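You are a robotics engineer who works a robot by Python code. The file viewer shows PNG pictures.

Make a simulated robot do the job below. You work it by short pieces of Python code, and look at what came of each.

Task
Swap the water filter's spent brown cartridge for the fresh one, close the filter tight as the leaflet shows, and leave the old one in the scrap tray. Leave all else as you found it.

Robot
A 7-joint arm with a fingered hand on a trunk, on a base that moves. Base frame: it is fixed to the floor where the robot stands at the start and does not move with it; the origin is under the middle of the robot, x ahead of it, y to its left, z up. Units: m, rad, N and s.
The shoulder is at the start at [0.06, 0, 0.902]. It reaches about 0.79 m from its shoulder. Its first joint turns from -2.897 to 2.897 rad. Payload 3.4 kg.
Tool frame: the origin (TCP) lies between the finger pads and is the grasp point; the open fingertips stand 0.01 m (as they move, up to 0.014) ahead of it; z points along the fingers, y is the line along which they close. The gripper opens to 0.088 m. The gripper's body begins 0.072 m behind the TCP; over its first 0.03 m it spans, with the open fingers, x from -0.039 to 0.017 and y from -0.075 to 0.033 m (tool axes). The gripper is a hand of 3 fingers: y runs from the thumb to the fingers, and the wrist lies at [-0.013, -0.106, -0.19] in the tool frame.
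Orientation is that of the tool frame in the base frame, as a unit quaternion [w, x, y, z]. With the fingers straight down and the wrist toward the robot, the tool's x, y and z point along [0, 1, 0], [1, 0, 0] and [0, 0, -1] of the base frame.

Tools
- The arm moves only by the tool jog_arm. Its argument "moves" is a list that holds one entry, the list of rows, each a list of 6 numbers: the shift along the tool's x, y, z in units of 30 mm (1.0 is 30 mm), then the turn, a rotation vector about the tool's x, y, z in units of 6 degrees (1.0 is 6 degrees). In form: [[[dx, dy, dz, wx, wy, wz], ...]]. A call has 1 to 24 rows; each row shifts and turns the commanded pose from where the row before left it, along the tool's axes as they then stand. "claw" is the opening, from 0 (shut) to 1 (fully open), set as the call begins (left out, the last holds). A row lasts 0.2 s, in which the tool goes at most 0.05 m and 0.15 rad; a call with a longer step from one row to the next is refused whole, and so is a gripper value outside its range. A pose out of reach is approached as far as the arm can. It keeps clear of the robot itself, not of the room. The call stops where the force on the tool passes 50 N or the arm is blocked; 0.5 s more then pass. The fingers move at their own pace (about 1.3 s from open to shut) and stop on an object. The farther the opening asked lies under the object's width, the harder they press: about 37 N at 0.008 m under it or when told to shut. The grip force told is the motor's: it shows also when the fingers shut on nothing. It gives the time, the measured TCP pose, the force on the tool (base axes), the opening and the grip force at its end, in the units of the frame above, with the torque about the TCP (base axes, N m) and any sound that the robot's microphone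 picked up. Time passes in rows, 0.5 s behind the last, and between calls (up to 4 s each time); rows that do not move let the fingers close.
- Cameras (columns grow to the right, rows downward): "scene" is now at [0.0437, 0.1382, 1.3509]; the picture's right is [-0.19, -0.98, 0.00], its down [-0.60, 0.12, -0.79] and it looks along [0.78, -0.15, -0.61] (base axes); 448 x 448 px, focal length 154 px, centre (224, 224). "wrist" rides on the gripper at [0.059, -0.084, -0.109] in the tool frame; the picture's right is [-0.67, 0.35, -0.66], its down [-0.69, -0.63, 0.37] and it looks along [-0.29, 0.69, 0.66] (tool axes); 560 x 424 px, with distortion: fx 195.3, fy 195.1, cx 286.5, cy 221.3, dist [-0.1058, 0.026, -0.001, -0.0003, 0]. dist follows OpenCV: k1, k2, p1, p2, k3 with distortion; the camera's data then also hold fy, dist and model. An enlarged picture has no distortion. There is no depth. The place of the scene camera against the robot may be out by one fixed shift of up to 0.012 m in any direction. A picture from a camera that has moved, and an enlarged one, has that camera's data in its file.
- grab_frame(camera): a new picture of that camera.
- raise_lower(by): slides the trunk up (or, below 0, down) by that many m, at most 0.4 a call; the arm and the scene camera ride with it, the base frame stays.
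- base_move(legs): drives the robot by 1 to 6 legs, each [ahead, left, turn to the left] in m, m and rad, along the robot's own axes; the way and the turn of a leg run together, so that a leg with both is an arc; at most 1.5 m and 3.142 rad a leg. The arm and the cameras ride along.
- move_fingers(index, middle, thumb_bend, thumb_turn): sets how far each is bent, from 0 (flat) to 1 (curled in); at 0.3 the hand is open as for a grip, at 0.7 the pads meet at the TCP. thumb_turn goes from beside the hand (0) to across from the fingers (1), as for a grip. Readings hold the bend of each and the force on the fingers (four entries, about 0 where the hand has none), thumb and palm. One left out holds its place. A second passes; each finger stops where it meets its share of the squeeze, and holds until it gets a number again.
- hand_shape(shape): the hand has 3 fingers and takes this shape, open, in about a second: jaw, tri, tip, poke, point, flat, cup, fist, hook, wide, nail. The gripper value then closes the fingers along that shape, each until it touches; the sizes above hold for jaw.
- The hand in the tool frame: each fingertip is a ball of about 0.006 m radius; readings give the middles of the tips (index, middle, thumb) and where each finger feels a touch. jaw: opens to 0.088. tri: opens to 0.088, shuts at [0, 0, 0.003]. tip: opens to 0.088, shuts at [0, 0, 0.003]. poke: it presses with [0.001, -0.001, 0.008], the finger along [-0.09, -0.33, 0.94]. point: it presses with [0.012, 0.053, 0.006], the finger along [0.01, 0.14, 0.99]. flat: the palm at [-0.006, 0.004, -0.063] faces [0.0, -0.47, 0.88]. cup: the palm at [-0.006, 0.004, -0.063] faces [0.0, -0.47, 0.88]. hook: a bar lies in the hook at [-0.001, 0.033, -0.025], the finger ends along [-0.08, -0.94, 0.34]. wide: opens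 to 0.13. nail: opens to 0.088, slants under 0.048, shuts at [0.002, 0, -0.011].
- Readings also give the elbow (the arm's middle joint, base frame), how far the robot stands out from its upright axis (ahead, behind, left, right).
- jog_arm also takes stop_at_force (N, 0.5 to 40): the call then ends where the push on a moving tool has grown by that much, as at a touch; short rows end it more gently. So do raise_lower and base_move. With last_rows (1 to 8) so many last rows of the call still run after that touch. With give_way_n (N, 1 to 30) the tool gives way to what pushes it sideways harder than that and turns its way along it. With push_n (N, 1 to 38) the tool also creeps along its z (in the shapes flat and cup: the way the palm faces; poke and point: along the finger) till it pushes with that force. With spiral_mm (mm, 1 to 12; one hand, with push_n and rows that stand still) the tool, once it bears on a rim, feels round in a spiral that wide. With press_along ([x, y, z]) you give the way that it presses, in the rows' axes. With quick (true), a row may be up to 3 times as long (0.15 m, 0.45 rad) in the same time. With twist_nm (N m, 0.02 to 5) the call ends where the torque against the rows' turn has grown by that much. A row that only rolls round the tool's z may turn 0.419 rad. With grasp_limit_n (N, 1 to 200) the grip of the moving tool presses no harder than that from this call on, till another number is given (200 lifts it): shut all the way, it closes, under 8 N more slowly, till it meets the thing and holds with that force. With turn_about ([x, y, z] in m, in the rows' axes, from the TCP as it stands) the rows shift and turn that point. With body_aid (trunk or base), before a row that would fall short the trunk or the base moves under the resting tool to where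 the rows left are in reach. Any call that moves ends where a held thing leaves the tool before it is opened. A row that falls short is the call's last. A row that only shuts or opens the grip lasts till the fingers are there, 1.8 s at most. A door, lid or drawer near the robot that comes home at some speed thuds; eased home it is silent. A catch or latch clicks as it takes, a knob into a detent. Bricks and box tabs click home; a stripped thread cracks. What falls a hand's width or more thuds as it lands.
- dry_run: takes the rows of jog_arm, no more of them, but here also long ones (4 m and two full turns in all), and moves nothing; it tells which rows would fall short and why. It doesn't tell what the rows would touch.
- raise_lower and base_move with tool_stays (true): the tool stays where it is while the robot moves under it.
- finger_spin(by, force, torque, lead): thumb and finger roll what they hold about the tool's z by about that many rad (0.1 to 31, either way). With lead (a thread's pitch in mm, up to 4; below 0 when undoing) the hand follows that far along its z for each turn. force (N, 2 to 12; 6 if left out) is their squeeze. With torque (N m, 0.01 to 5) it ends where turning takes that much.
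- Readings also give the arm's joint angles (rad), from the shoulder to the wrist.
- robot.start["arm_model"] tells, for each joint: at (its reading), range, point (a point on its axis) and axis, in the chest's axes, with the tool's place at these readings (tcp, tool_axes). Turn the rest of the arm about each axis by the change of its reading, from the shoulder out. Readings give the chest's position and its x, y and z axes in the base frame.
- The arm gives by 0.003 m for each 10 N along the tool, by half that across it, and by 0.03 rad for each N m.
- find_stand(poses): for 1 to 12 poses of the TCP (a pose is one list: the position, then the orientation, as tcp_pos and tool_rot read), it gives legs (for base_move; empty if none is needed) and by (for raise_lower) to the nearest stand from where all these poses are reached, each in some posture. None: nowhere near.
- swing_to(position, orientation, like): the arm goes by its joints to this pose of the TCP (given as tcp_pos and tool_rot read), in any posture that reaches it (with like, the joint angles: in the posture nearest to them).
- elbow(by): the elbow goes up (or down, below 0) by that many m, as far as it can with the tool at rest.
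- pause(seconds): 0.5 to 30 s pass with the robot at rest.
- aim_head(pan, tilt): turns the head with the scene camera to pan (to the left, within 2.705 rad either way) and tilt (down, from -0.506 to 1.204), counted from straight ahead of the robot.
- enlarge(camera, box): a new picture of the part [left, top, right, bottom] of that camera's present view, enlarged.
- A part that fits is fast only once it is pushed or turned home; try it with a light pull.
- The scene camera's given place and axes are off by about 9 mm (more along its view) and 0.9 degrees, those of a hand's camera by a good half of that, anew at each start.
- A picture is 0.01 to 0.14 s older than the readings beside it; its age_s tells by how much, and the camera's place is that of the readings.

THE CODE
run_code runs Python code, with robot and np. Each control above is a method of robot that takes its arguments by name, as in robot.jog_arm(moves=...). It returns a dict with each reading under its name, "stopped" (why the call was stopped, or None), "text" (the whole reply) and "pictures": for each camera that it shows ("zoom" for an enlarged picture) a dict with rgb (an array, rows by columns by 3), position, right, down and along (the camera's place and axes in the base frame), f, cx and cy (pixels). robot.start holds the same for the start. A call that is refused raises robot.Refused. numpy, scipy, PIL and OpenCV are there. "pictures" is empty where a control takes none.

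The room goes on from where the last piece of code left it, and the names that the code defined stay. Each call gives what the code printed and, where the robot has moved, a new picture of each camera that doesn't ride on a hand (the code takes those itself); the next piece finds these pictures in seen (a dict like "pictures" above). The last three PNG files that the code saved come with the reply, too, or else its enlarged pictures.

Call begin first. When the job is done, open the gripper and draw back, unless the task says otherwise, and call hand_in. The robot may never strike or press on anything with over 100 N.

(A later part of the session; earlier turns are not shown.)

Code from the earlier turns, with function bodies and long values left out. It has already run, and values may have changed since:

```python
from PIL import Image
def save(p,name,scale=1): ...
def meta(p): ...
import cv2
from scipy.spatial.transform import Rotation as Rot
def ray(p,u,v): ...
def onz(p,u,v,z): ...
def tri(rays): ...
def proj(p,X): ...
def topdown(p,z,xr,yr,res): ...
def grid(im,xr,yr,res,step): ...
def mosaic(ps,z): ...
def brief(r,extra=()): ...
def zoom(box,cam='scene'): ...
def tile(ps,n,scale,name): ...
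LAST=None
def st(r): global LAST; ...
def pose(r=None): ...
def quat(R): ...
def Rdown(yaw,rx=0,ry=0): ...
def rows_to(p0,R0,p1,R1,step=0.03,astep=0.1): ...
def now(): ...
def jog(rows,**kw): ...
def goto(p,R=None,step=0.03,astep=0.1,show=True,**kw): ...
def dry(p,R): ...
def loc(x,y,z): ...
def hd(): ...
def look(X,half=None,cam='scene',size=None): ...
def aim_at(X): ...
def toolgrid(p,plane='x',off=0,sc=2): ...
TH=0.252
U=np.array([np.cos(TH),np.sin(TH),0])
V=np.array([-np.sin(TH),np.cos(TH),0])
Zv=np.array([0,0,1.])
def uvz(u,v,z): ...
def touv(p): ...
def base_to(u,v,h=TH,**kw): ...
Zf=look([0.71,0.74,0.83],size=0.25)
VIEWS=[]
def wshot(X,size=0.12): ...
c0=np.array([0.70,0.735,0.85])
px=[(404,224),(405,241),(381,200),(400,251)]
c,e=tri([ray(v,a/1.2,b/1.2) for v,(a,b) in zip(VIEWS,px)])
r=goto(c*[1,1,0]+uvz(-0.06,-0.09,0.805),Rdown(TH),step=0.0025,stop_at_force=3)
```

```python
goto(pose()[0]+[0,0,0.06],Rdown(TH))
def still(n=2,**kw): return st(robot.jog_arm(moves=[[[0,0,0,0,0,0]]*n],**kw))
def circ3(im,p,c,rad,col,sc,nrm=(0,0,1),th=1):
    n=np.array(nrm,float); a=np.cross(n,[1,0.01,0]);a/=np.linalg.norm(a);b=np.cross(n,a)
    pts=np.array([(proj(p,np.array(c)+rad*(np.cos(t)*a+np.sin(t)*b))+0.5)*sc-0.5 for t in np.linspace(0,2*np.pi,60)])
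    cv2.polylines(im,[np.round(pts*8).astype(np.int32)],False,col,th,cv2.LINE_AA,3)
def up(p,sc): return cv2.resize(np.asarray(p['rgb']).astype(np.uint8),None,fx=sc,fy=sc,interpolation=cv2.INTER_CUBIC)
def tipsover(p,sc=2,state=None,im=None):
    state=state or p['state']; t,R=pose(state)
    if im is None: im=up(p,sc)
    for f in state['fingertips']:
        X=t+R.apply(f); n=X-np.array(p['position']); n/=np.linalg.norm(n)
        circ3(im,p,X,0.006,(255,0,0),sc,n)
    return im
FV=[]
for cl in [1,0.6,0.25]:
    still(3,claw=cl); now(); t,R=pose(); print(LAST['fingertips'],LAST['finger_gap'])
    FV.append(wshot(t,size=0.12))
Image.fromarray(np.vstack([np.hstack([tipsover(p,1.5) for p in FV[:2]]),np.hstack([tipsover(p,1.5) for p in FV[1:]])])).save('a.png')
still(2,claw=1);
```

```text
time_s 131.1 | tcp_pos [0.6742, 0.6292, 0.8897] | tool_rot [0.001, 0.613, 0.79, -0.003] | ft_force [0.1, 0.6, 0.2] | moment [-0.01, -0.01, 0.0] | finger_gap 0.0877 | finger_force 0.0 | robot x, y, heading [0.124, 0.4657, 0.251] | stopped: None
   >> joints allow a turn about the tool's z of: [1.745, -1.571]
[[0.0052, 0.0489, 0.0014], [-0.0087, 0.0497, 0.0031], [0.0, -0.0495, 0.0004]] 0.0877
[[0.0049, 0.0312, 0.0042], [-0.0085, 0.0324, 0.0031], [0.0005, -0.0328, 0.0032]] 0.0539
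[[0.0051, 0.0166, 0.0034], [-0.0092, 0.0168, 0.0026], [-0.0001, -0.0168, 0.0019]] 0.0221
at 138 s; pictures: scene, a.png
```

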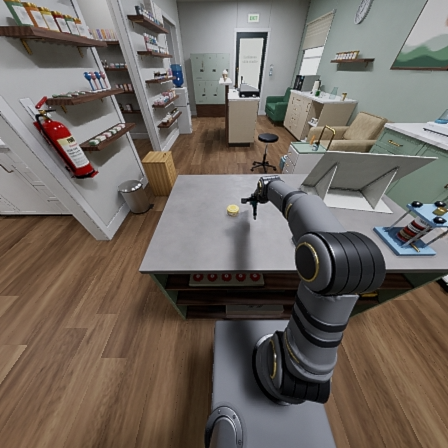

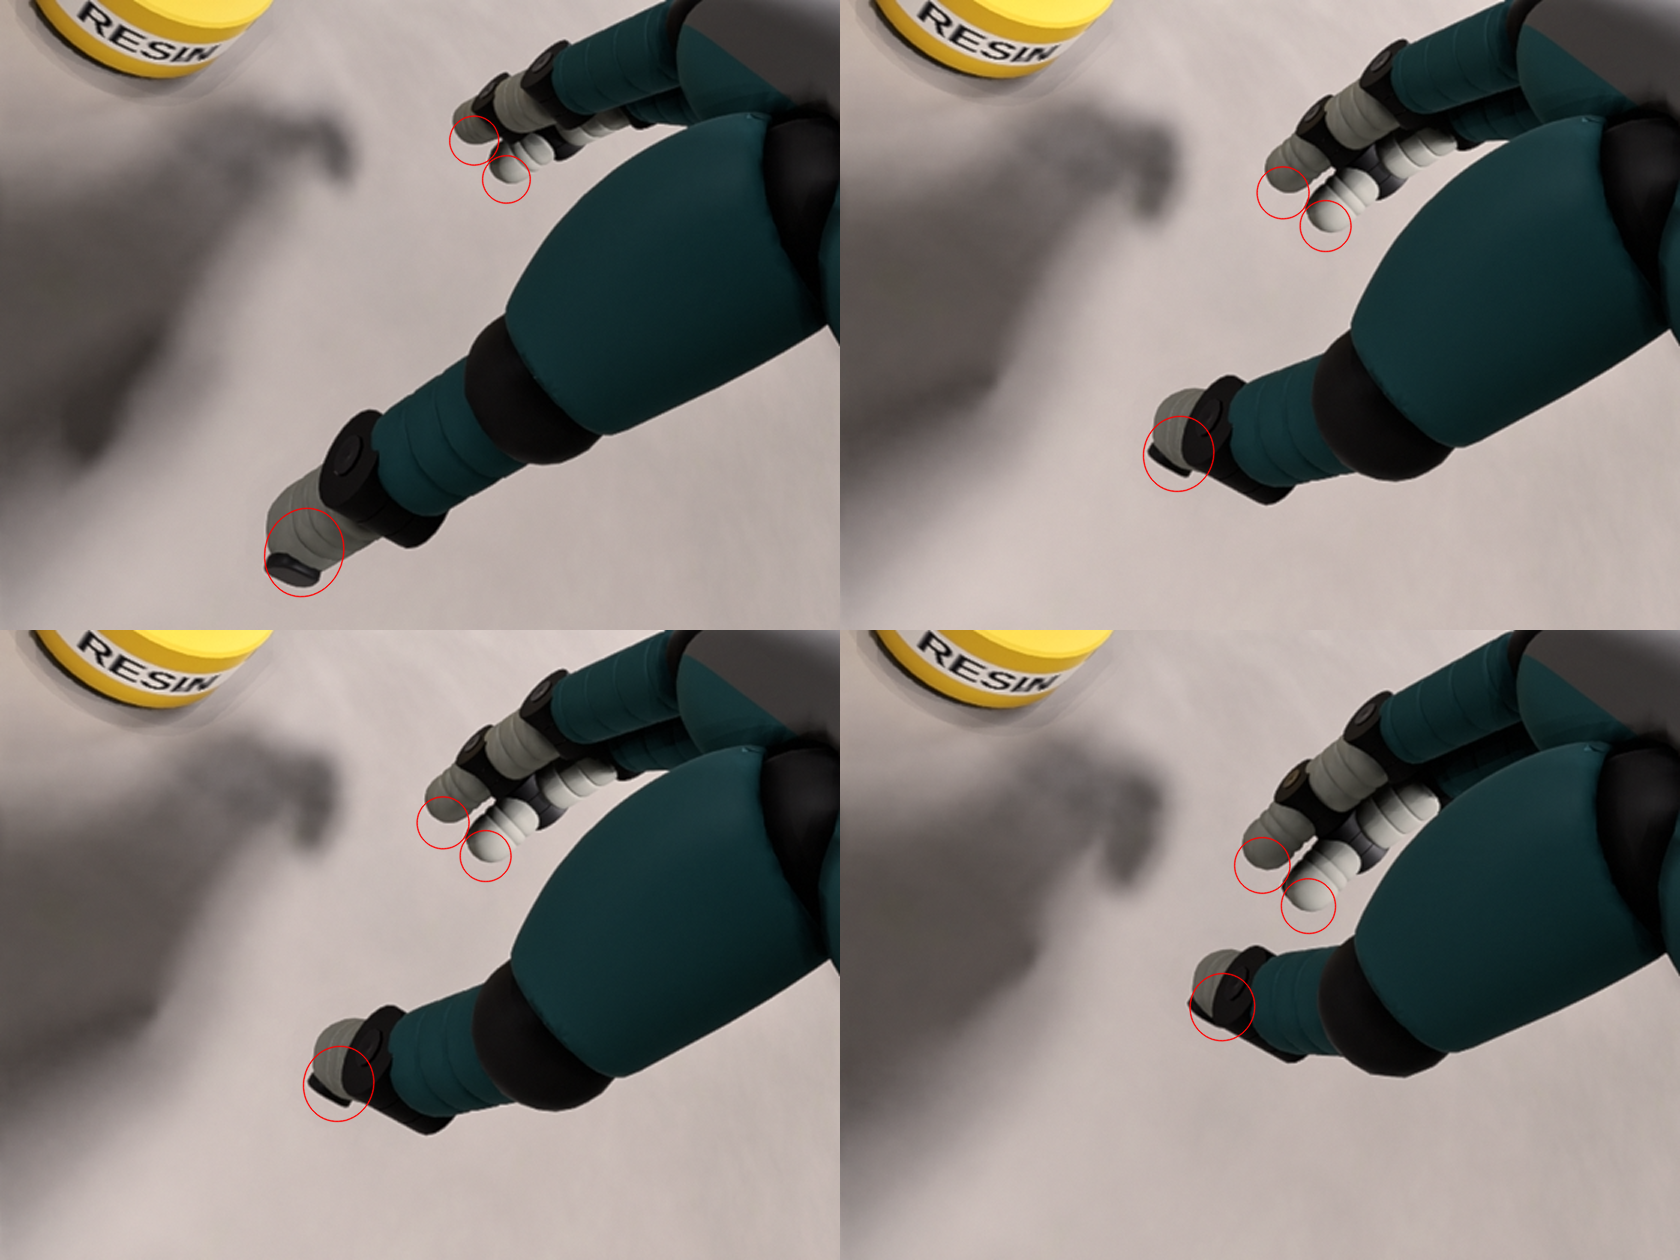

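```python
cm=np.array([0.7075,0.728,0.856])
CV=[VIEWS[0],VIEWS[1],VIEWS[3]]
def campose(X,R,tool_pt):
    # TCP such that X lies at tool_pt in the tool frame
    return np.array(X)-R.apply(tool_pt)
sets=[(0,0,0,[0.04,0.02,0.04]),(0,0.3,0,[0.03,0.03,0.06]),(0,-0.35,0,[0.04,0.03,0.05]),(0,0,0.35,[0.05,0.0,0.06]),(0,0,-0.35,[0.03,0.03,0.06]),
(0.9,0,0,[0.04,0.03,0.05]),(-0.8,0,0,[0.04,0.03,0.05]),(0,0,0,[0.02,0.12,0.10]),(0,0,0,[0.09,-0.04,0.05]),(0.4,0.2,0.2,[0.06,0.05,0.14])]
for yaw,rx,ry,tp in sets:
    R=Rdown(TH+yaw,rx,ry); p=campose(cm,R,tp)
    if p[2]<0.89: print('skip',p); continue
    r=goto(p,R,show=False); now(); print(p,pose()[0],r['stopped'])
    CV.append(wshot(cm,size=0.08))
tile(CV[:12],4,0.7,'a.png');print(len(CV))
```

```text
[0.6981 0.6843 0.896 ] [0.6966 0.6868 0.897 ] None
[0.7044 0.6962 0.9222] [0.7041 0.6946 0.9205] None
[0.6736 0.678  0.8927] [0.6741 0.6774 0.8933] None
[0.7243 0.6626 0.8952] [0.7245 0.6612 0.8951] None
[0.6803 0.7132 0.9226] [0.6806 0.7159 0.9232] None
[0.7318 0.6843 0.906 ] [0.7329 0.6835 0.9049] None
[0.6611 0.7095 0.906 ] [0.6595 0.7089 0.9064] None
[0.5963 0.6787 0.956 ] [0.5966 0.6788 0.9562] None
[0.7687 0.6508 0.906 ] [0.7691 0.6472 0.9063] None
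[0.7426 0.6448 0.9885] [0.755  0.6487 0.9469] None
13
at 163 s; pictures: scene, a.png
```

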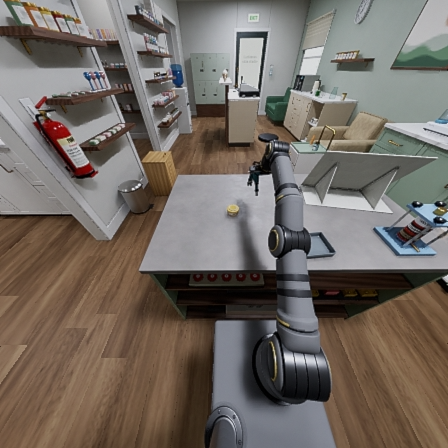

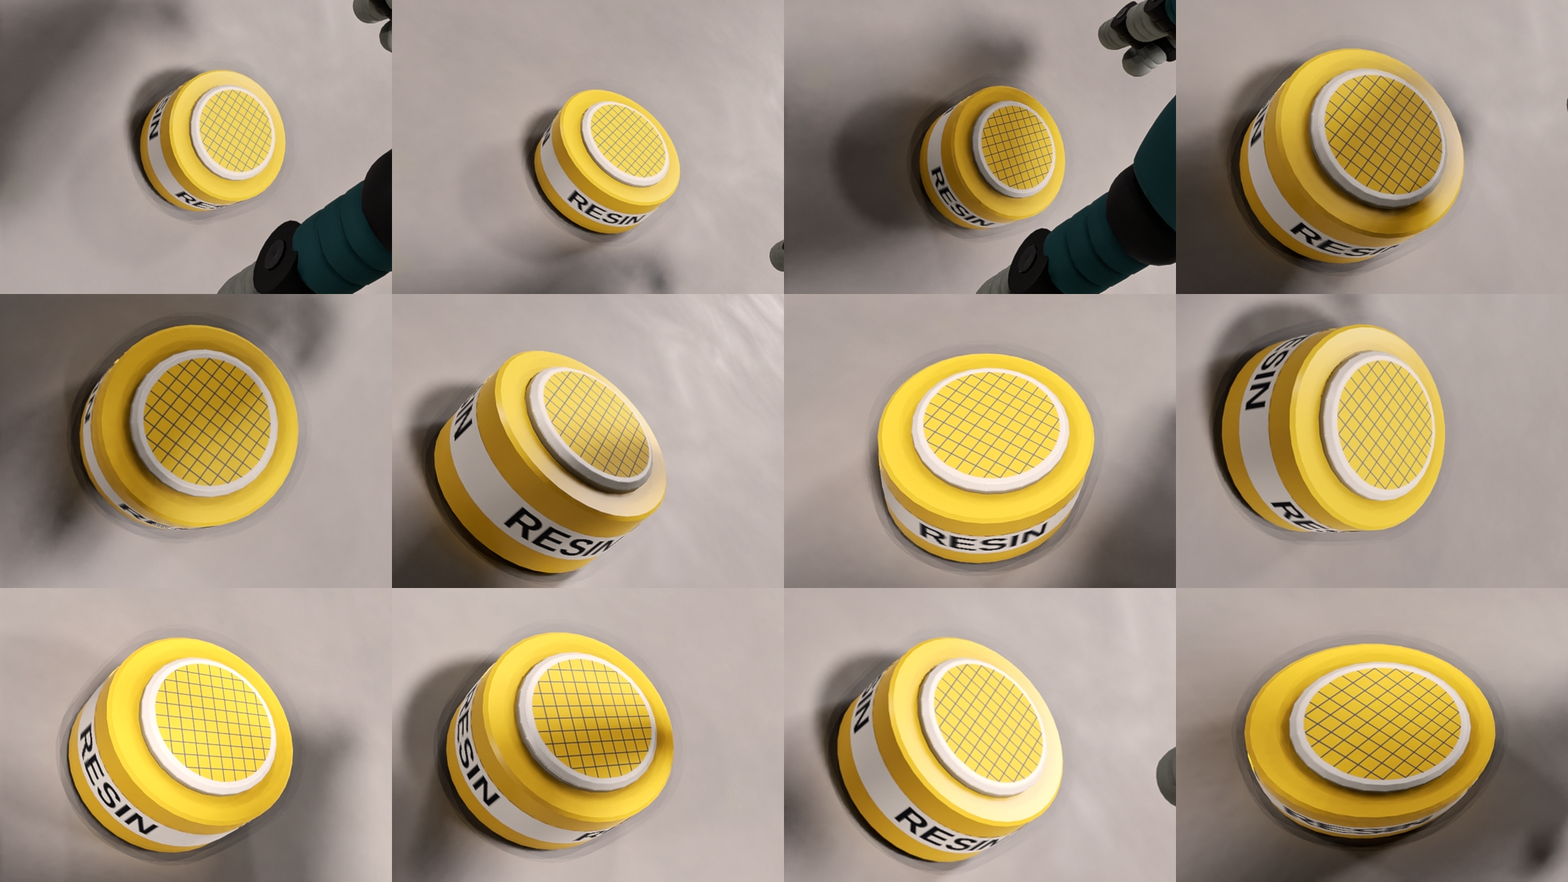

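```python
from scipy.optimize import least_squares
from scipy import ndimage as ndi
def corr(p,x):
    q=dict(p); M=np.array([p['right'],p['down'],p['along']],float).T
    M2=M@Rot.from_rotvec(x[3:6]).as_matrix()
    q['position']=np.array(p['position'])+M@x[:3]; q['right'],q['down'],q['along']=M2.T
    return q
def meshedge(p):
    im=np.asarray(p['rgb']).astype(float)
    s=(im[...,0]-im[...,2])/(im[...,0]+1)
    m=ndi.gaussian_filter(s,0.7)>0.30
    c=proj(p,[0.7098,0.7312,0.8611]).round().astype(int)
    m2=ndi.binary_closing(m,iterations=1)
    lab,n=ndi.label(m2)
    k=np.bincount(lab[c[1]-10:c[1]+10,c[0]-10:c[0]+10].ravel())[1:].argmax()+1
    mm=ndi.binary_fill_holes(lab==k).astype(np.uint8)
    cs,_=cv2.findContours(mm,cv2.RETR_EXTERNAL,cv2.CHAIN_APPROX_NONE)
    cc=cv2.convexHull(cs[0])[:,0,:].astype(float)
    return cc,mm.sum()
E=[meshedge(p) for p in CV]; print([e[1] for e in E])
def rays_many(p,uv):
    d=np.outer((uv[:,0]-p['cx'])/p['f'],p['right'])+np.outer((uv[:,1]-p['cy'])/p['f'],p['down'])+np.array(p['along'])
    return np.array(p['position']),d
# fingertip observations (picture index, finger, pixel at 1.5x)
FO=[(0,0,(477,120)),(0,1,(512,161)),(1,0,(1289-840,169)),(1,1,(1330-840,209)),(2,0,(1267-840,845-630)),(2,1,(1311-840,886-630)),(1,2,(1186-840,423)),(0,2,(305,518))]
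def res(x,wf=0.3,det=False):
    out=[];per=[]
    for p,(cc,a) in zip(CV,E):
        o,d=rays_many(corr(p,x),cc); P=o+d*((x[8]-o[2])/d[:,2])[:,None]
        e=(np.linalg.norm(P[:,:2]-x[6:8],axis=1)-x[9])*1000; out.append(e/np.sqrt(len(e))*2); per.append((round(e.mean(),2),round(e.std(),2)))
    fe=[]
    for i,f,uv in FO:
        p=FV[i]; t,R=pose(p['state']); X=t+R.apply(p['state']['fingertips'][f]); q=corr(p,x)
        e=(proj(q,X)-np.array(uv)/1.5)/q['f']*((X-q['position'])@q['along'])*1000; out.append(e*wf); fe.append(e.round(1))
    out.append(x[:3]*1000/10); out.append(x[3:6]/0.02)
    if det: print(per,fe)
    return np.concatenate(out)
for wf in [0,0.4]:
    s=least_squares(res,np.r_[np.zeros(6),cm,0.0165],args=(wf,),x_scale=0.001); print(s.x); res(s.x,wf,True)
XW=s.x[:6]; cm=s.x[6:9]
```

```text
[np.uint64(9470), np.uint64(24244), np.uint64(9534), np.uint64(22122), np.uint64(26239), np.uint64(14866), np.uint64(23318), np.uint64(19666), np.uint64(21338), np.uint64(22326), np.uint64(19341), np.uint64(28477), np.uint64(26723)]
[ 0.0008 -0.0002 -0.0039 -0.0104 -0.0058  0.0153  0.7085  0.7303  0.8587  0.0194]
[(np.float64(-1.11), np.float64(0.41)), (np.float64(12.41), np.float64(3.33)), (np.float64(-0.96), np.float64(0.62)), (np.float64(-0.97), np.float64(0.9)), (np.float64(-1.03), np.float64(1.2)), (np.float64(-1.02), np.float64(0.64)), (np.float64(-0.96), np.float64(0.55)), (np.float64(-1.06), np.float64(0.38)), (np.float64(-1.12), np.float64(0.82)), (np.float64(-1.01), np.float64(1.34)), (np.float64(-1.4), np.float64(1.1)), (np.float64(-0.77), np.float64(0.67)), (np.float64(-1.02), np.float64(1.58))] [array([-0.9,  3.2]), array([-1.7,  2.4]), array([-1.3,  3.6]), array([-1.1,  1.7]), array([-0.8,  2.4]), array([-0.4,  2. ]), array([-0.1,  2.5]), array([1.4, 2. ])]
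[ 0.0005  0.0015 -0.0032 -0.0073 -0.007   0.0189  0.7082  0.7298  0.8578  0.0194]
[(np.float64(-1.14), np.float64(0.24)), (np.float64(12.46), np.float64(3.27)), (np.float64(-0.98), np.float64(0.75)), (np.float64(-0.97), np.float64(0.91)), (np.float64(-1.03), np.float64(1.01)), (np.float64(-1.02), np.float64(0.67)), (np.float64(-0.95), np.float64(0.54)), (np.float64(-1.08), np.float64(0.51)), (np.float64(-1.13), np.float64(1.0)), (np.float64(-1.03), np.float64(1.08)), (np.float64(-1.38), np.float64(0.99)), (np.float64(-0.76), np.float64(0.6)), (np.float64(-0.99), np.float64(1.68))] [array([-0.4,  2. ]), array([-1.1,  1.2]), array([-0.8,  2.5]), array([-0.5,  0.6]), array([-0.2,  1.3]), array([0.2, 0.9]), array([0.4, 1.6]), array([1.9, 1.2])]
at 163 s; pictures: none, as the robot has not moved
```

```python
CV.pop(1);E.pop(1)
for wf in [0,0.4]:
    s=least_squares(res,np.r_[np.zeros(6),cm,0.0165],args=(wf,),x_scale=0.001); print(s.x); res(s.x,wf,True)
XW=s.x[:6]; cm=s.x[6:9]
ims=[]
for p in CV[2:8]:
    q=corr(p,XW); im=up(p,1); circ3(im,q,cm,s.x[9],(255,0,0),1); circ3(im,q,cm-[0,0,0.004],0.028,(0,0,255),1); circ3(im,q,[cm[0],cm[1],0.8235],0.028,(0,0,255),1); ims.append({'rgb':im})
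tile(ims,3,1,'a.png')
```

```text
[-0.0028  0.0026 -0.0008  0.0009  0.0032  0.0072  0.709   0.73    0.8574  0.0182]
[(np.float64(0.01), np.float64(0.46)), (np.float64(0.07), np.float64(0.19)), (np.float64(0.05), np.float64(0.79)), (np.float64(0.01), np.float64(0.46)), (np.float64(0.08), np.float64(0.41)), (np.float64(0.0), np.float64(0.15)), (np.float64(0.03), np.float64(0.24)), (np.float64(-0.06), np.float64(0.25)), (np.float64(-0.05), np.float64(0.47)), (np.float64(-0.15), np.float64(0.7)), (np.float64(0.1), np.float64(0.64)), (np.float64(-0.09), np.float64(0.81))] [array([1.2, 2.4]), array([0.5, 1.9]), array([0.7, 2.9]), array([1. , 1.3]), array([1.2, 1.7]), array([1.6, 1.6]), array([1.5, 2.4]), array([2.8, 2.3])]
[-0.0016  0.0038 -0.0013  0.0037 -0.0002  0.0116  0.7089  0.7296  0.8575  0.0182]
[(np.float64(-0.04), np.float64(0.31)), (np.float64(0.03), np.float64(0.29)), (np.float64(0.07), np.float64(0.9)), (np.float64(0.01), np.float64(0.45)), (np.float64(0.08), np.float64(0.38)), (np.float64(0.02), np.float64(0.21)), (np.float64(0.01), np.float64(0.29)), (np.float64(-0.09), np.float64(0.52)), (np.float64(-0.05), np.float64(0.26)), (np.float64(-0.16), np.float64(0.57)), (np.float64(0.17), np.float64(0.64)), (np.float64(-0.06), np.float64(1.01))] [array([0.5, 1.7]), array([-0.1,  1.1]), array([0.1, 2.1]), array([0.4, 0.5]), array([0.6, 1. ]), array([1.1, 0.8]), array([0.9, 1.5]), array([2.3, 1.3])]
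at 163 s; pictures: a.png
```

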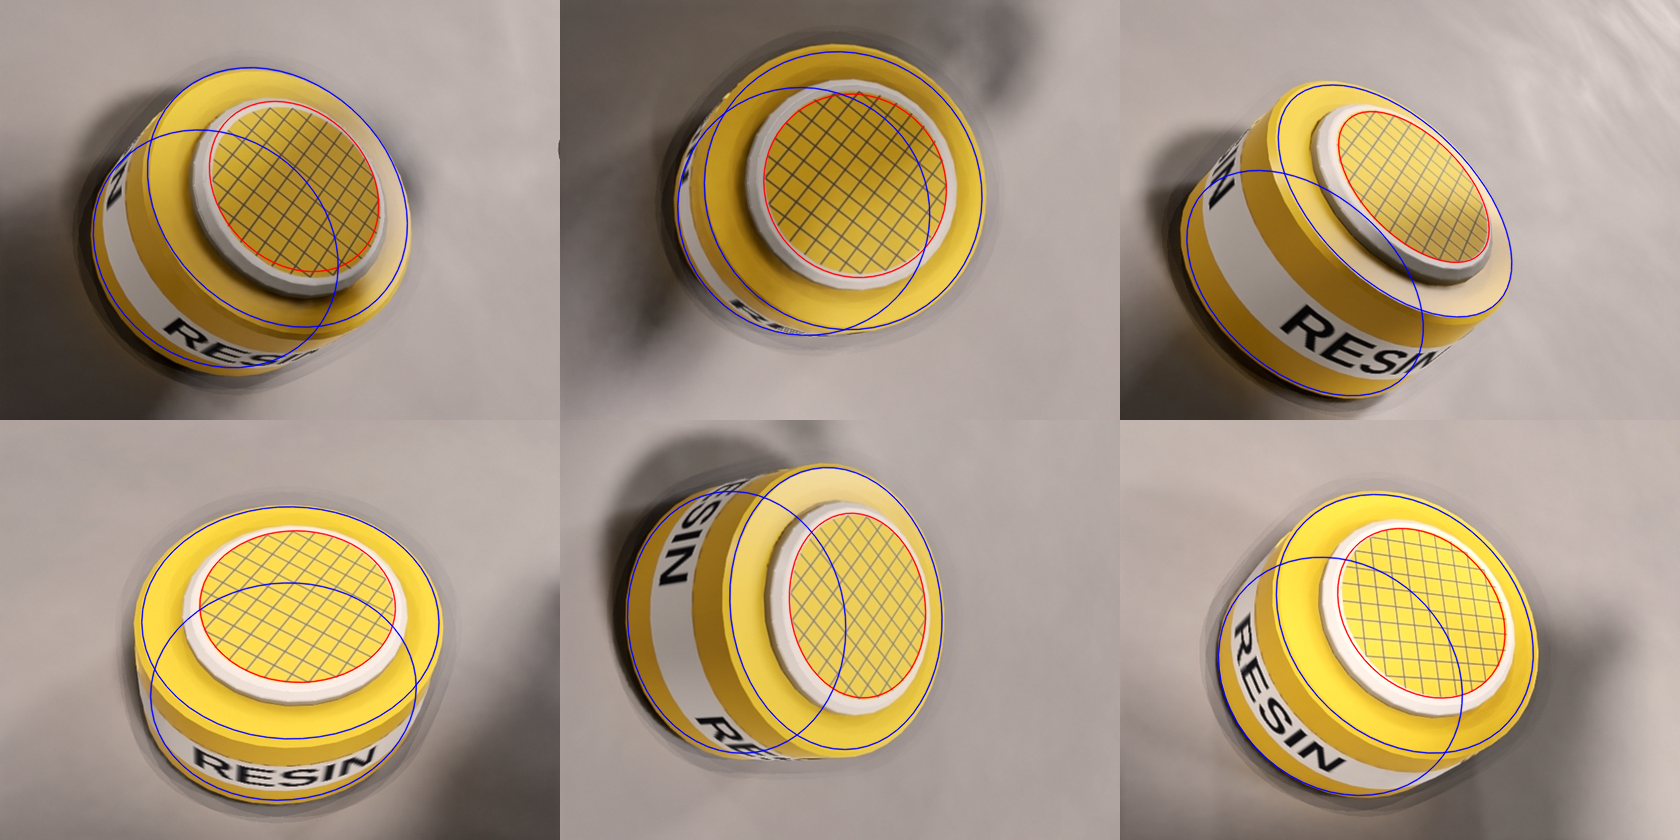

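```python
def W(X,size=0.12):
    z=wshot(X,size); q=corr(z,XW); q['raw']=z; return q
def servo(p,R,tol=0.0008,n=2,**kw):
    r=goto(p,R,show=False,**kw)
    for i in range(n):
        if r['stopped']: break
        t,R0=pose()
        if np.linalg.norm(t-p)<tol and (R0.inv()*R).magnitude()<0.008: break
        if np.linalg.norm(t-p)>0.01: print('far off',t-p); break
        r=goto(p,R,show=False,**kw)
    short(r); return r
def short(r=None):
    r=r or LAST; t,R=pose(r); w=(Rdown(TH).inv()*R).as_rotvec()
    print('t%.0f'%r['time_s'],'uvz',touv(t),'rot',w.round(3),'F',r['ft_force'],'M',r['moment'],'gap',r['finger_gap'],'grip',r['finger_force'],'ff',r['finger forces'])
    known=('time_s','tcp_pos','tool_rot','ft_force','moment','finger_gap','finger_force','shape','bend','finger forces','fingertips','joint angles','elbow','trunk travel','robot x','stands out','chest','head pan','joints allow')
    for l in r['text'].split('\n'):
        if not l.startswith(known): print('   >>',l)
def rel(d,step=0.01,show=True,**kw):
    t,R=pose(); r=jog(rows_to(t,R,t+np.array(d,float),R,step),**kw)
    if show: short(r)
    return r
R0=Rdown(TH)
g=np.array([cm[0],cm[1],0])+R0.apply([0.0015,0,0])
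goto(pose()[0]-uvz(0.05,0,0),R0,show=False)
servo(g+[0,0,0.89],R0)
servo(g+[0,0,0.843],R0,step=0.008,stop_at_force=5)
q=W(pose()[0],0.12); save(q,'a.png',2)
```

```text
t167 uvz [0.8683 0.5304 0.889 ] rot [ 0.003  0.    -0.002] F [-0.6, 0.7, -0.2] M [0.01, 0.0, -0.01] gap 0.0844 grip 0.0 ff [0.0, 0.1, 0.0, 0.0, 0.0, 0.0]
t170 uvz [0.8685 0.5313 0.8436] rot [ 0.003  0.    -0.002] F [-0.5, 0.2, -0.6] M [-0.02, 0.0, -0.04] gap 0.0844 grip 0.1 ff [0.0, 0.1, 0.0, 0.0, 0.0, 0.0]
at 170 s; pictures: scene, a.png
```

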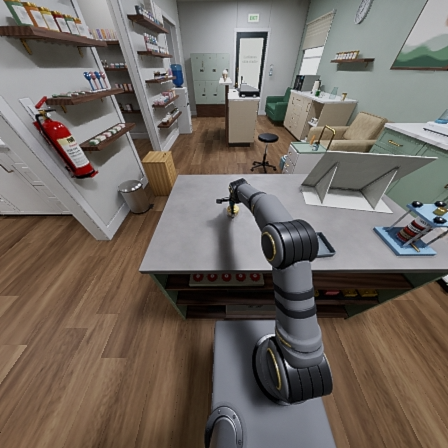

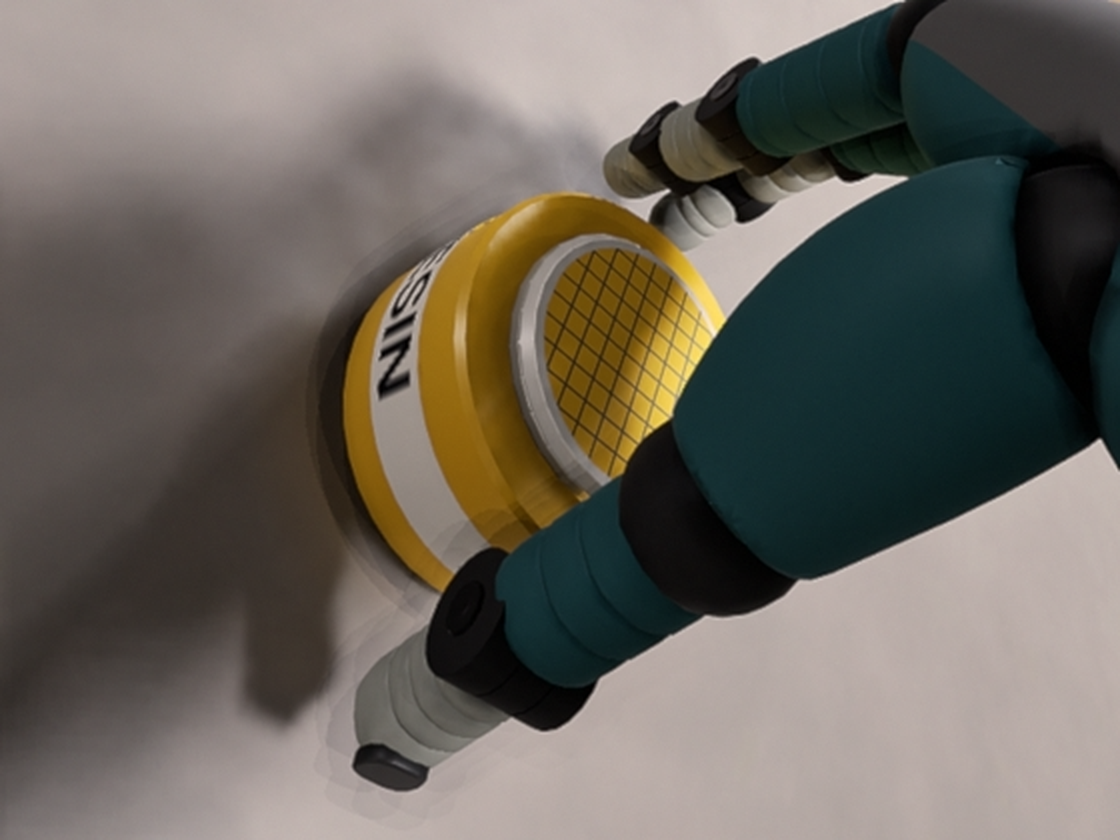

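```python
r=still(6,claw=0,grasp_limit_n=12); short(r); print(r['fingertips'])
q1=W(pose()[0],0.12)
rel([0,0,0.02],step=0.005); now(); short(); print(LAST['fingertips'])
q2=W(pose()[0],0.12)
tile([q1,q2],2,1.5,'a.png')
```

```text
t173 uvz [0.8685 0.5313 0.8433] rot [ 0.003  0.    -0.002] F [-0.4, 0.3, 0.3] M [0.02, 0.0, 0.01] gap 0.0513 grip 11.9 ff [7.1, 3.7, 0.0, 0.0, 10.6, 0.0]
   >> mean force: [0.11, -0.06, 0.11]
   >> touch: [[0.0044, 0.0237, 0.0024], [-0.0088, 0.0248, 0.0025], [0.0003, -0.0309, 0.0028]]
[[0.0048, 0.0282, 0.0031], [-0.0102, 0.0295, 0.0028], [-0.0002, -0.0349, 0.003]]
t174 uvz [0.8678 0.5318 0.8631] rot [ 0.003  0.    -0.002] F [-0.1, 0.3, -0.2] M [0.01, 0.01, 0.03] gap 0.0513 grip 12.0 ff [6.9, 3.7, 0.0, 0.1, 10.7, 0.0]
   >> touch: [[0.0041, 0.024, 0.0033], [-0.0096, 0.0249, 0.0027], [0.0001, -0.0311, 0.0032]]
t174 uvz [0.8677 0.5318 0.8632] rot [ 0.003  0.    -0.002] F [0.4, -0.1, -1.9] M [0.01, 0.0, 0.01] gap 0.0513 grip 12.0 ff [7.1, 3.6, 0.1, 0.1, 10.7, 0.1]
   >> mean force: [0.11, 0.28, -0.97]
   >> touch: [[0.0041, 0.0245, 0.0035], [-0.009, 0.0251, 0.0028], [-0.0004, -0.0302, 0.0026]]
[[0.0048, 0.0282, 0.0031], [-0.0102, 0.0295, 0.0028], [-0.0002, -0.0349, 0.003]]
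at 175 s; pictures: scene, a.png
```

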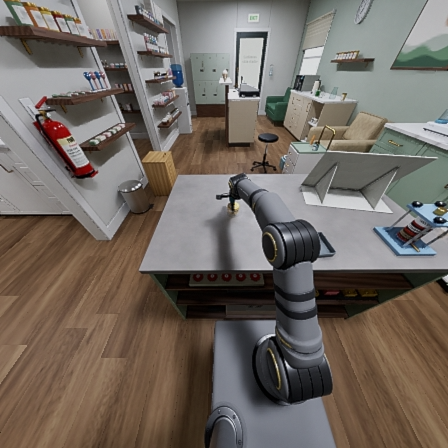

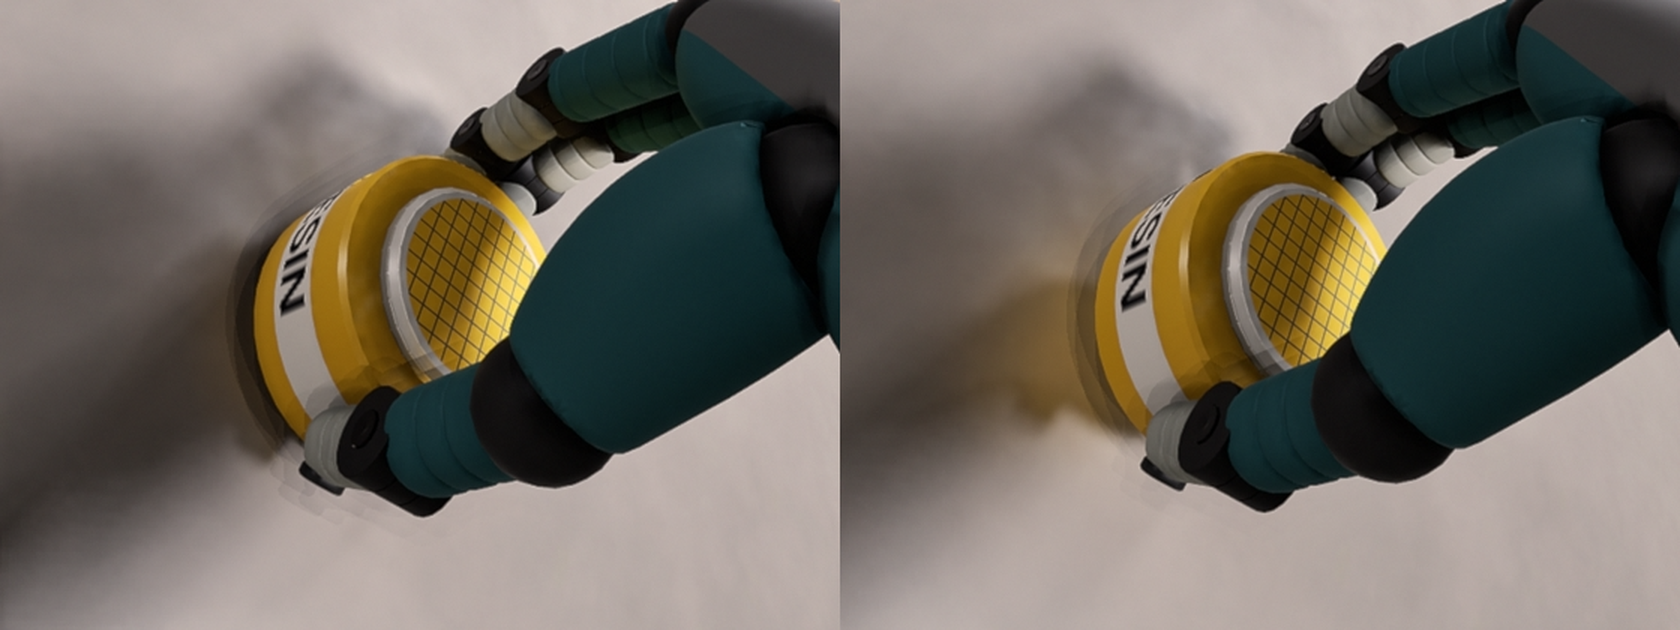

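```python
goto(pose()[0]+[0,0,0.10],R0,step=0.02,show=False)
goto(uvz(0.66,0.57,0.97),R0,step=0.02,show=False); short()
base_to(0.225,-0.12)
short(); st(robot.aim_head(pan=-0.2,tilt=0.85));
```

```text
t179 uvz [0.6585 0.5689 0.9703] rot [ 0.002 -0.001 -0.006] F [-0.5, 0.9, -1.8] M [0.0, -0.02, 0.05] gap 0.0517 grip 11.8 ff [6.9, 3.7, 0.1, 0.0, 10.6, 0.0]
   >> touch: [[0.004, 0.0233, 0.0033], [-0.0093, 0.0252, 0.0024], [-0.0005, -0.0305, 0.0028]]
time_s 182.3 | tcp_pos [0.6178, 0.193, 0.9708] | tool_rot [-0.001, 0.61, 0.792, -0.001] | ft_force [-0.3, -0.8, -1.6] | moment [0.01, -0.03, 0.02] | finger_gap 0.0499 | finger_force 11.7 | robot x, y, heading [0.2453, -0.0566, 0.248] | stopped: None
   >> touch: [[0.0036, 0.0242, 0.003], [-0.0091, 0.025, 0.0031], [-0.0007, -0.0307, 0.0032]]
base uv [ 0.2234 -0.116   0.    ]
t182 uvz [0.6464 0.0329 0.9708] rot [ 0.003  0.    -0.006] F [-0.3, -0.8, -1.6] M [0.01, -0.03, 0.02] gap 0.0499 grip 11.7 ff [7.3, 3.3, 0.0, 0.0, 10.3, 0.0]
   >> touch: [[0.0036, 0.0242, 0.003], [-0.0091, 0.025, 0.0031], [-0.0007, -0.0307, 0.0032]]
at 183 s; pictures: scene
```

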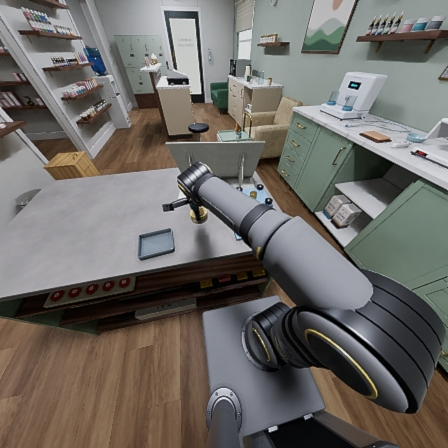

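```python
def topuv(p,z,ur,vr,res,step=0.05):
    q=dict(p); Rm=np.array([U,V,Zv])
    for k in ['position','right','down','along']: q[k]=Rm@np.array(p[k])
    return grid(topdown(q,z,ur,vr,res),ur,vr,res,step) if step else topdown(q,z,ur,vr,res)
Zs=zoom([120,150,290,320])
Image.fromarray(topuv(Zs,0.82,(0.5,1.05),(-0.4,0.4),0.0007)).save('a.png')
wf=corr(robot.grab_frame(camera='wrist')['pictures']['wrist'],XW)
Image.fromarray(topuv(wf,0.82,(0.5,1.05),(-0.4,0.4),0.0007)).save('b.png')
```

```text
at 183 s; pictures: a.png, b.png
```

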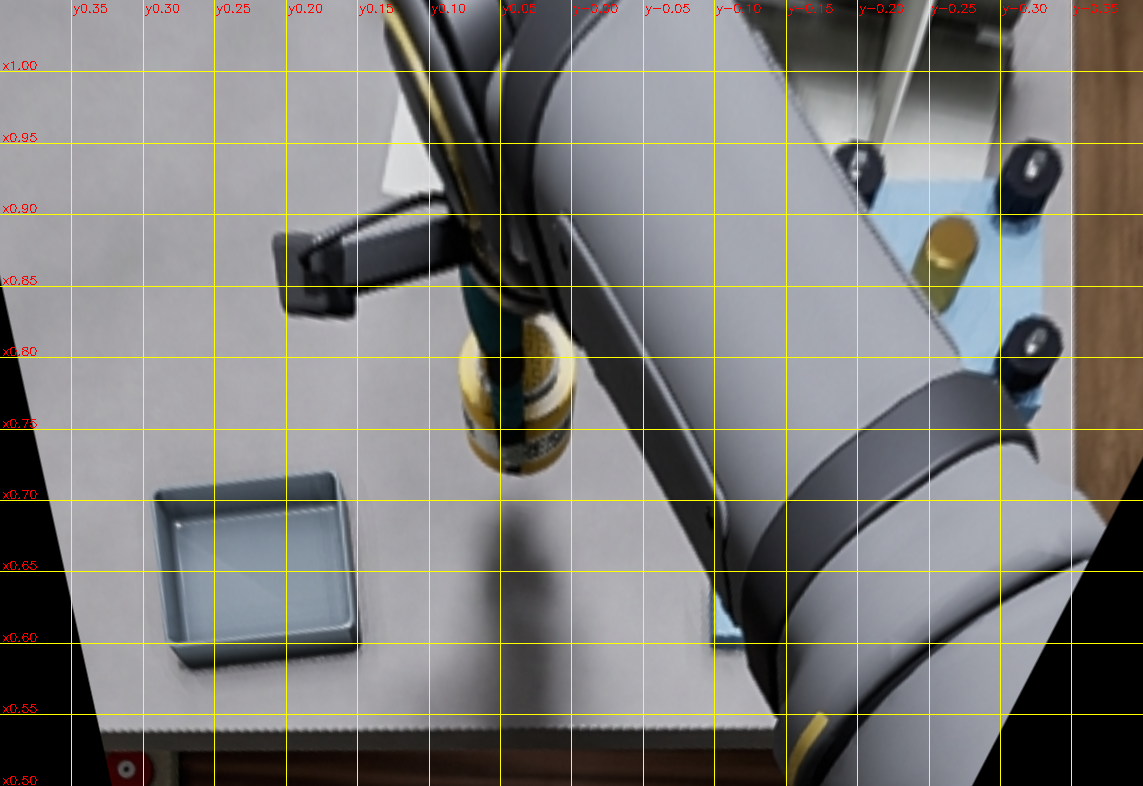

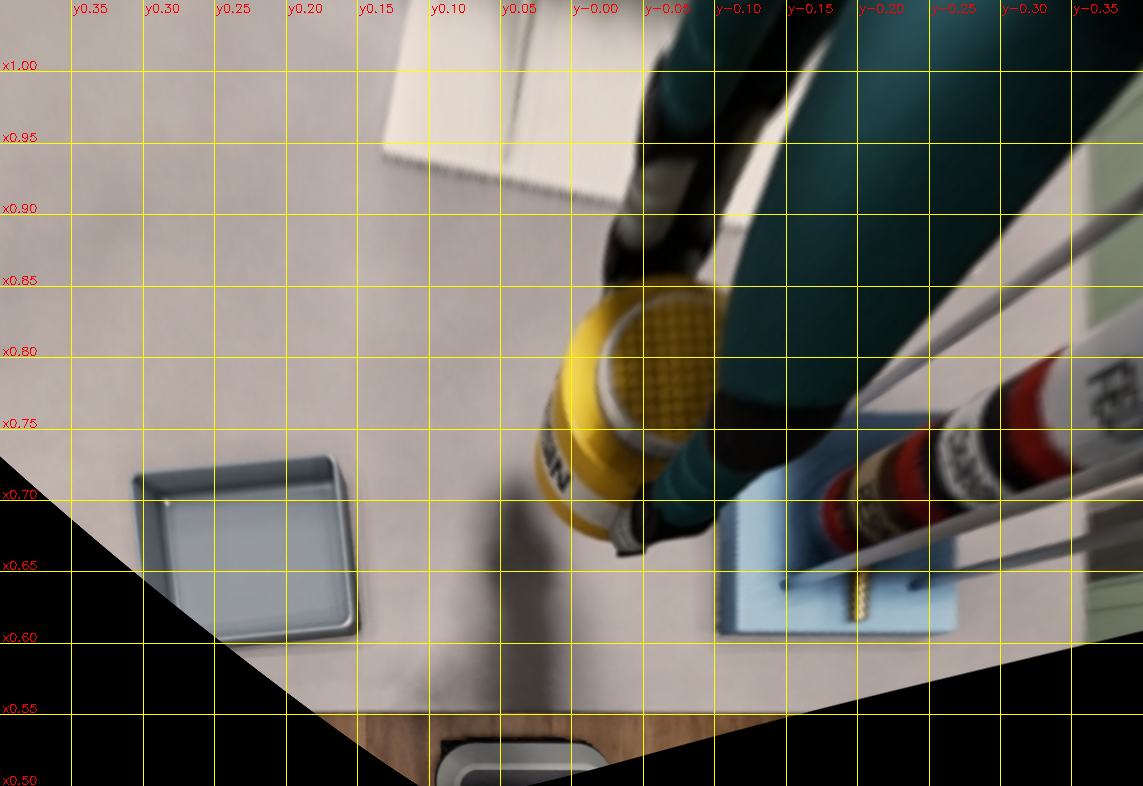

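```python
goto(uvz(0.635,0.09,0.87),R0,step=0.02,show=False)
servo(uvz(0.635,0.09,0.852),R0)
rel([0,0,-0.014],step=0.001,stop_at_force=2.5)
tF=pose()[0]
still(5,claw=0.9); short()
qF=W(pose()[0],0.12)
rel([0,0,0.06],step=0.015)
save(qF,'a.png',1.5)
```

```text
t186 uvz [0.6356 0.09   0.8519] rot [ 0.002 -0.001  0.001] F [-0.5, -0.6, -1.2] M [0.01, -0.01, 0.04] gap 0.05 grip 11.9 ff [7.9, 3.4, 0.1, 0.0, 10.7, 0.1]
   >> touch: [[0.0044, 0.0237, 0.003], [-0.0077, 0.0252, 0.0024], [-0.0012, -0.0324, 0.0026]]
t190 uvz [0.637  0.0888 0.8435] rot [ 0.002 -0.001  0.001] F [0.5, 1.5, -0.5] M [-0.01, -0.01, -0.02] gap 0.05 grip 12.0 ff [7.5, 3.6, 0.1, 0.0, 10.7, 0.0]
   >> touch: [[0.0041, 0.0243, 0.0032], [-0.0081, 0.0255, 0.0034], [-0.0011, -0.032, 0.0021]]
   >> stopped in row 14: the force on the tool changed by as much as was asked; the commanded pose now lies on the row's line, as far along as the tool got
t192 uvz [0.6372 0.0883 0.8432] rot [ 0.002 -0.001  0.001] F [-0.1, 1.1, 0.4] M [0.03, -0.03, -0.02] gap 0.0785 grip 0.1 ff [0.0, 0.0, 0.0, 0.0, 0.0, 0.1]
   >> mean force: [-0.01, 0.11, -0.03]
t194 uvz [0.6353 0.0892 0.9019] rot [0.    0.    0.001] F [0.0, 0.0, -0.7] M [0.04, 0.02, 0.05] gap 0.0785 grip 0.0 ff [0.0, 0.1, 0.1, 0.1, 0.0, 0.0]
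at 194 s; pictures: scene, a.png
```

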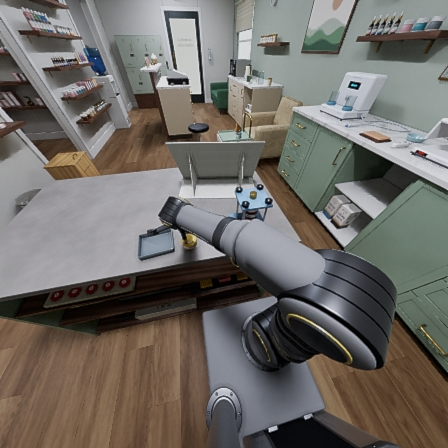

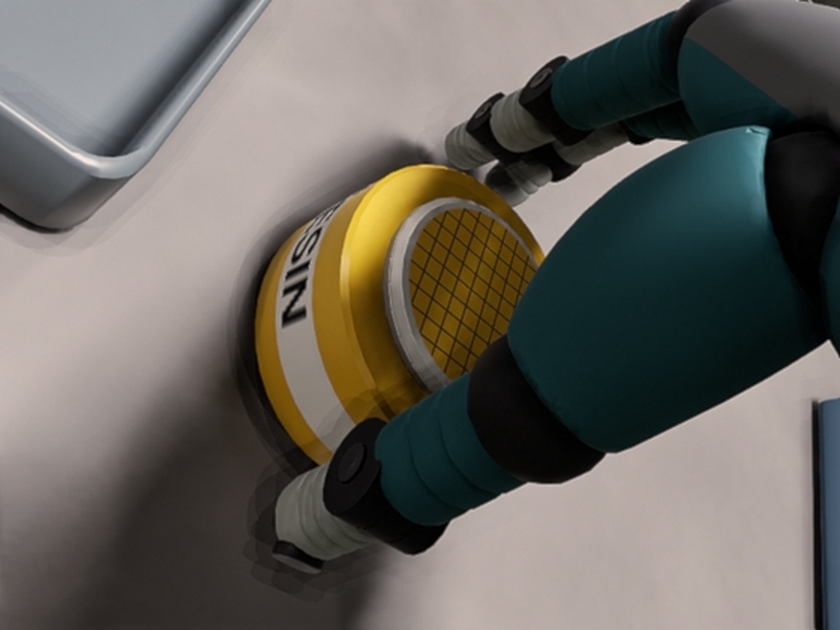

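```python
def reach_ok(p,R):
    p0,Rr=pose(); t=robot.dry_run(moves=[rows_to(p0,Rr,np.array(p,float),R,0.1,0.3)])['text']
    ok=t.startswith('every row'); 
    if not ok: print(t)
    return ok
goto(uvz(0.64,0.05,1.05),R0,show=False)
fc=uvz(0.675,-0.18,0.99)
FT=[]
for yaw,rx,ry,tp in [(0,0,0,[0.04,0.04,0.055]),(0,0,0,[0.085,-0.02,0.055]),(0.6,0,0,[0.05,0.04,0.055]),(-0.6,0,0,[0.05,0.04,0.055]),(0,-0.3,0,[0.04,0.08,0.04]),(0,0,0,[-0.01,0.09,0.05])]:
    R=Rdown(TH+yaw,rx,ry); p=campose(fc,R,tp); p[2]=max(p[2],1.04)
    if not reach_ok(p,R): continue
    r=goto(p,R,show=False); now(); print(touv(p),LAST['joint angles'],r['stopped'])
    FT.append(W(fc-[0,0,0.005],size=0.135))
tile(FT[:4],2,1.5,'a.png'); tile(FT[4:6],2,1.5,'b.png')
```

```text
[ 0.635 -0.22   1.045] [-0.12, -0.295, -0.436, 1.712, 0.093, 1.08, -0.36] None
[ 0.695 -0.265  1.045] [-0.089, 0.056, -0.602, 1.391, 0.361, 1.147, -0.562] None
[ 0.6702 -0.2439  1.045 ] [0.049, 0.141, -0.602, 1.304, 0.688, 1.497, -1.211] None
[ 0.6138 -0.1987  1.045 ] [0.161, -0.372, 0.01, 1.798, -0.288, 1.136, 0.492] None
[ 0.5868 -0.22    1.04  ] [-0.805, -1.033, -0.628, 2.101, -0.791, 0.995, 0.262] None
[ 0.585 -0.17   1.04 ] [-0.908, -0.763, -0.618, 1.909, -0.62, 1.253, 0.3] None
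at 211 s; pictures: scene, a.png, b.png
```

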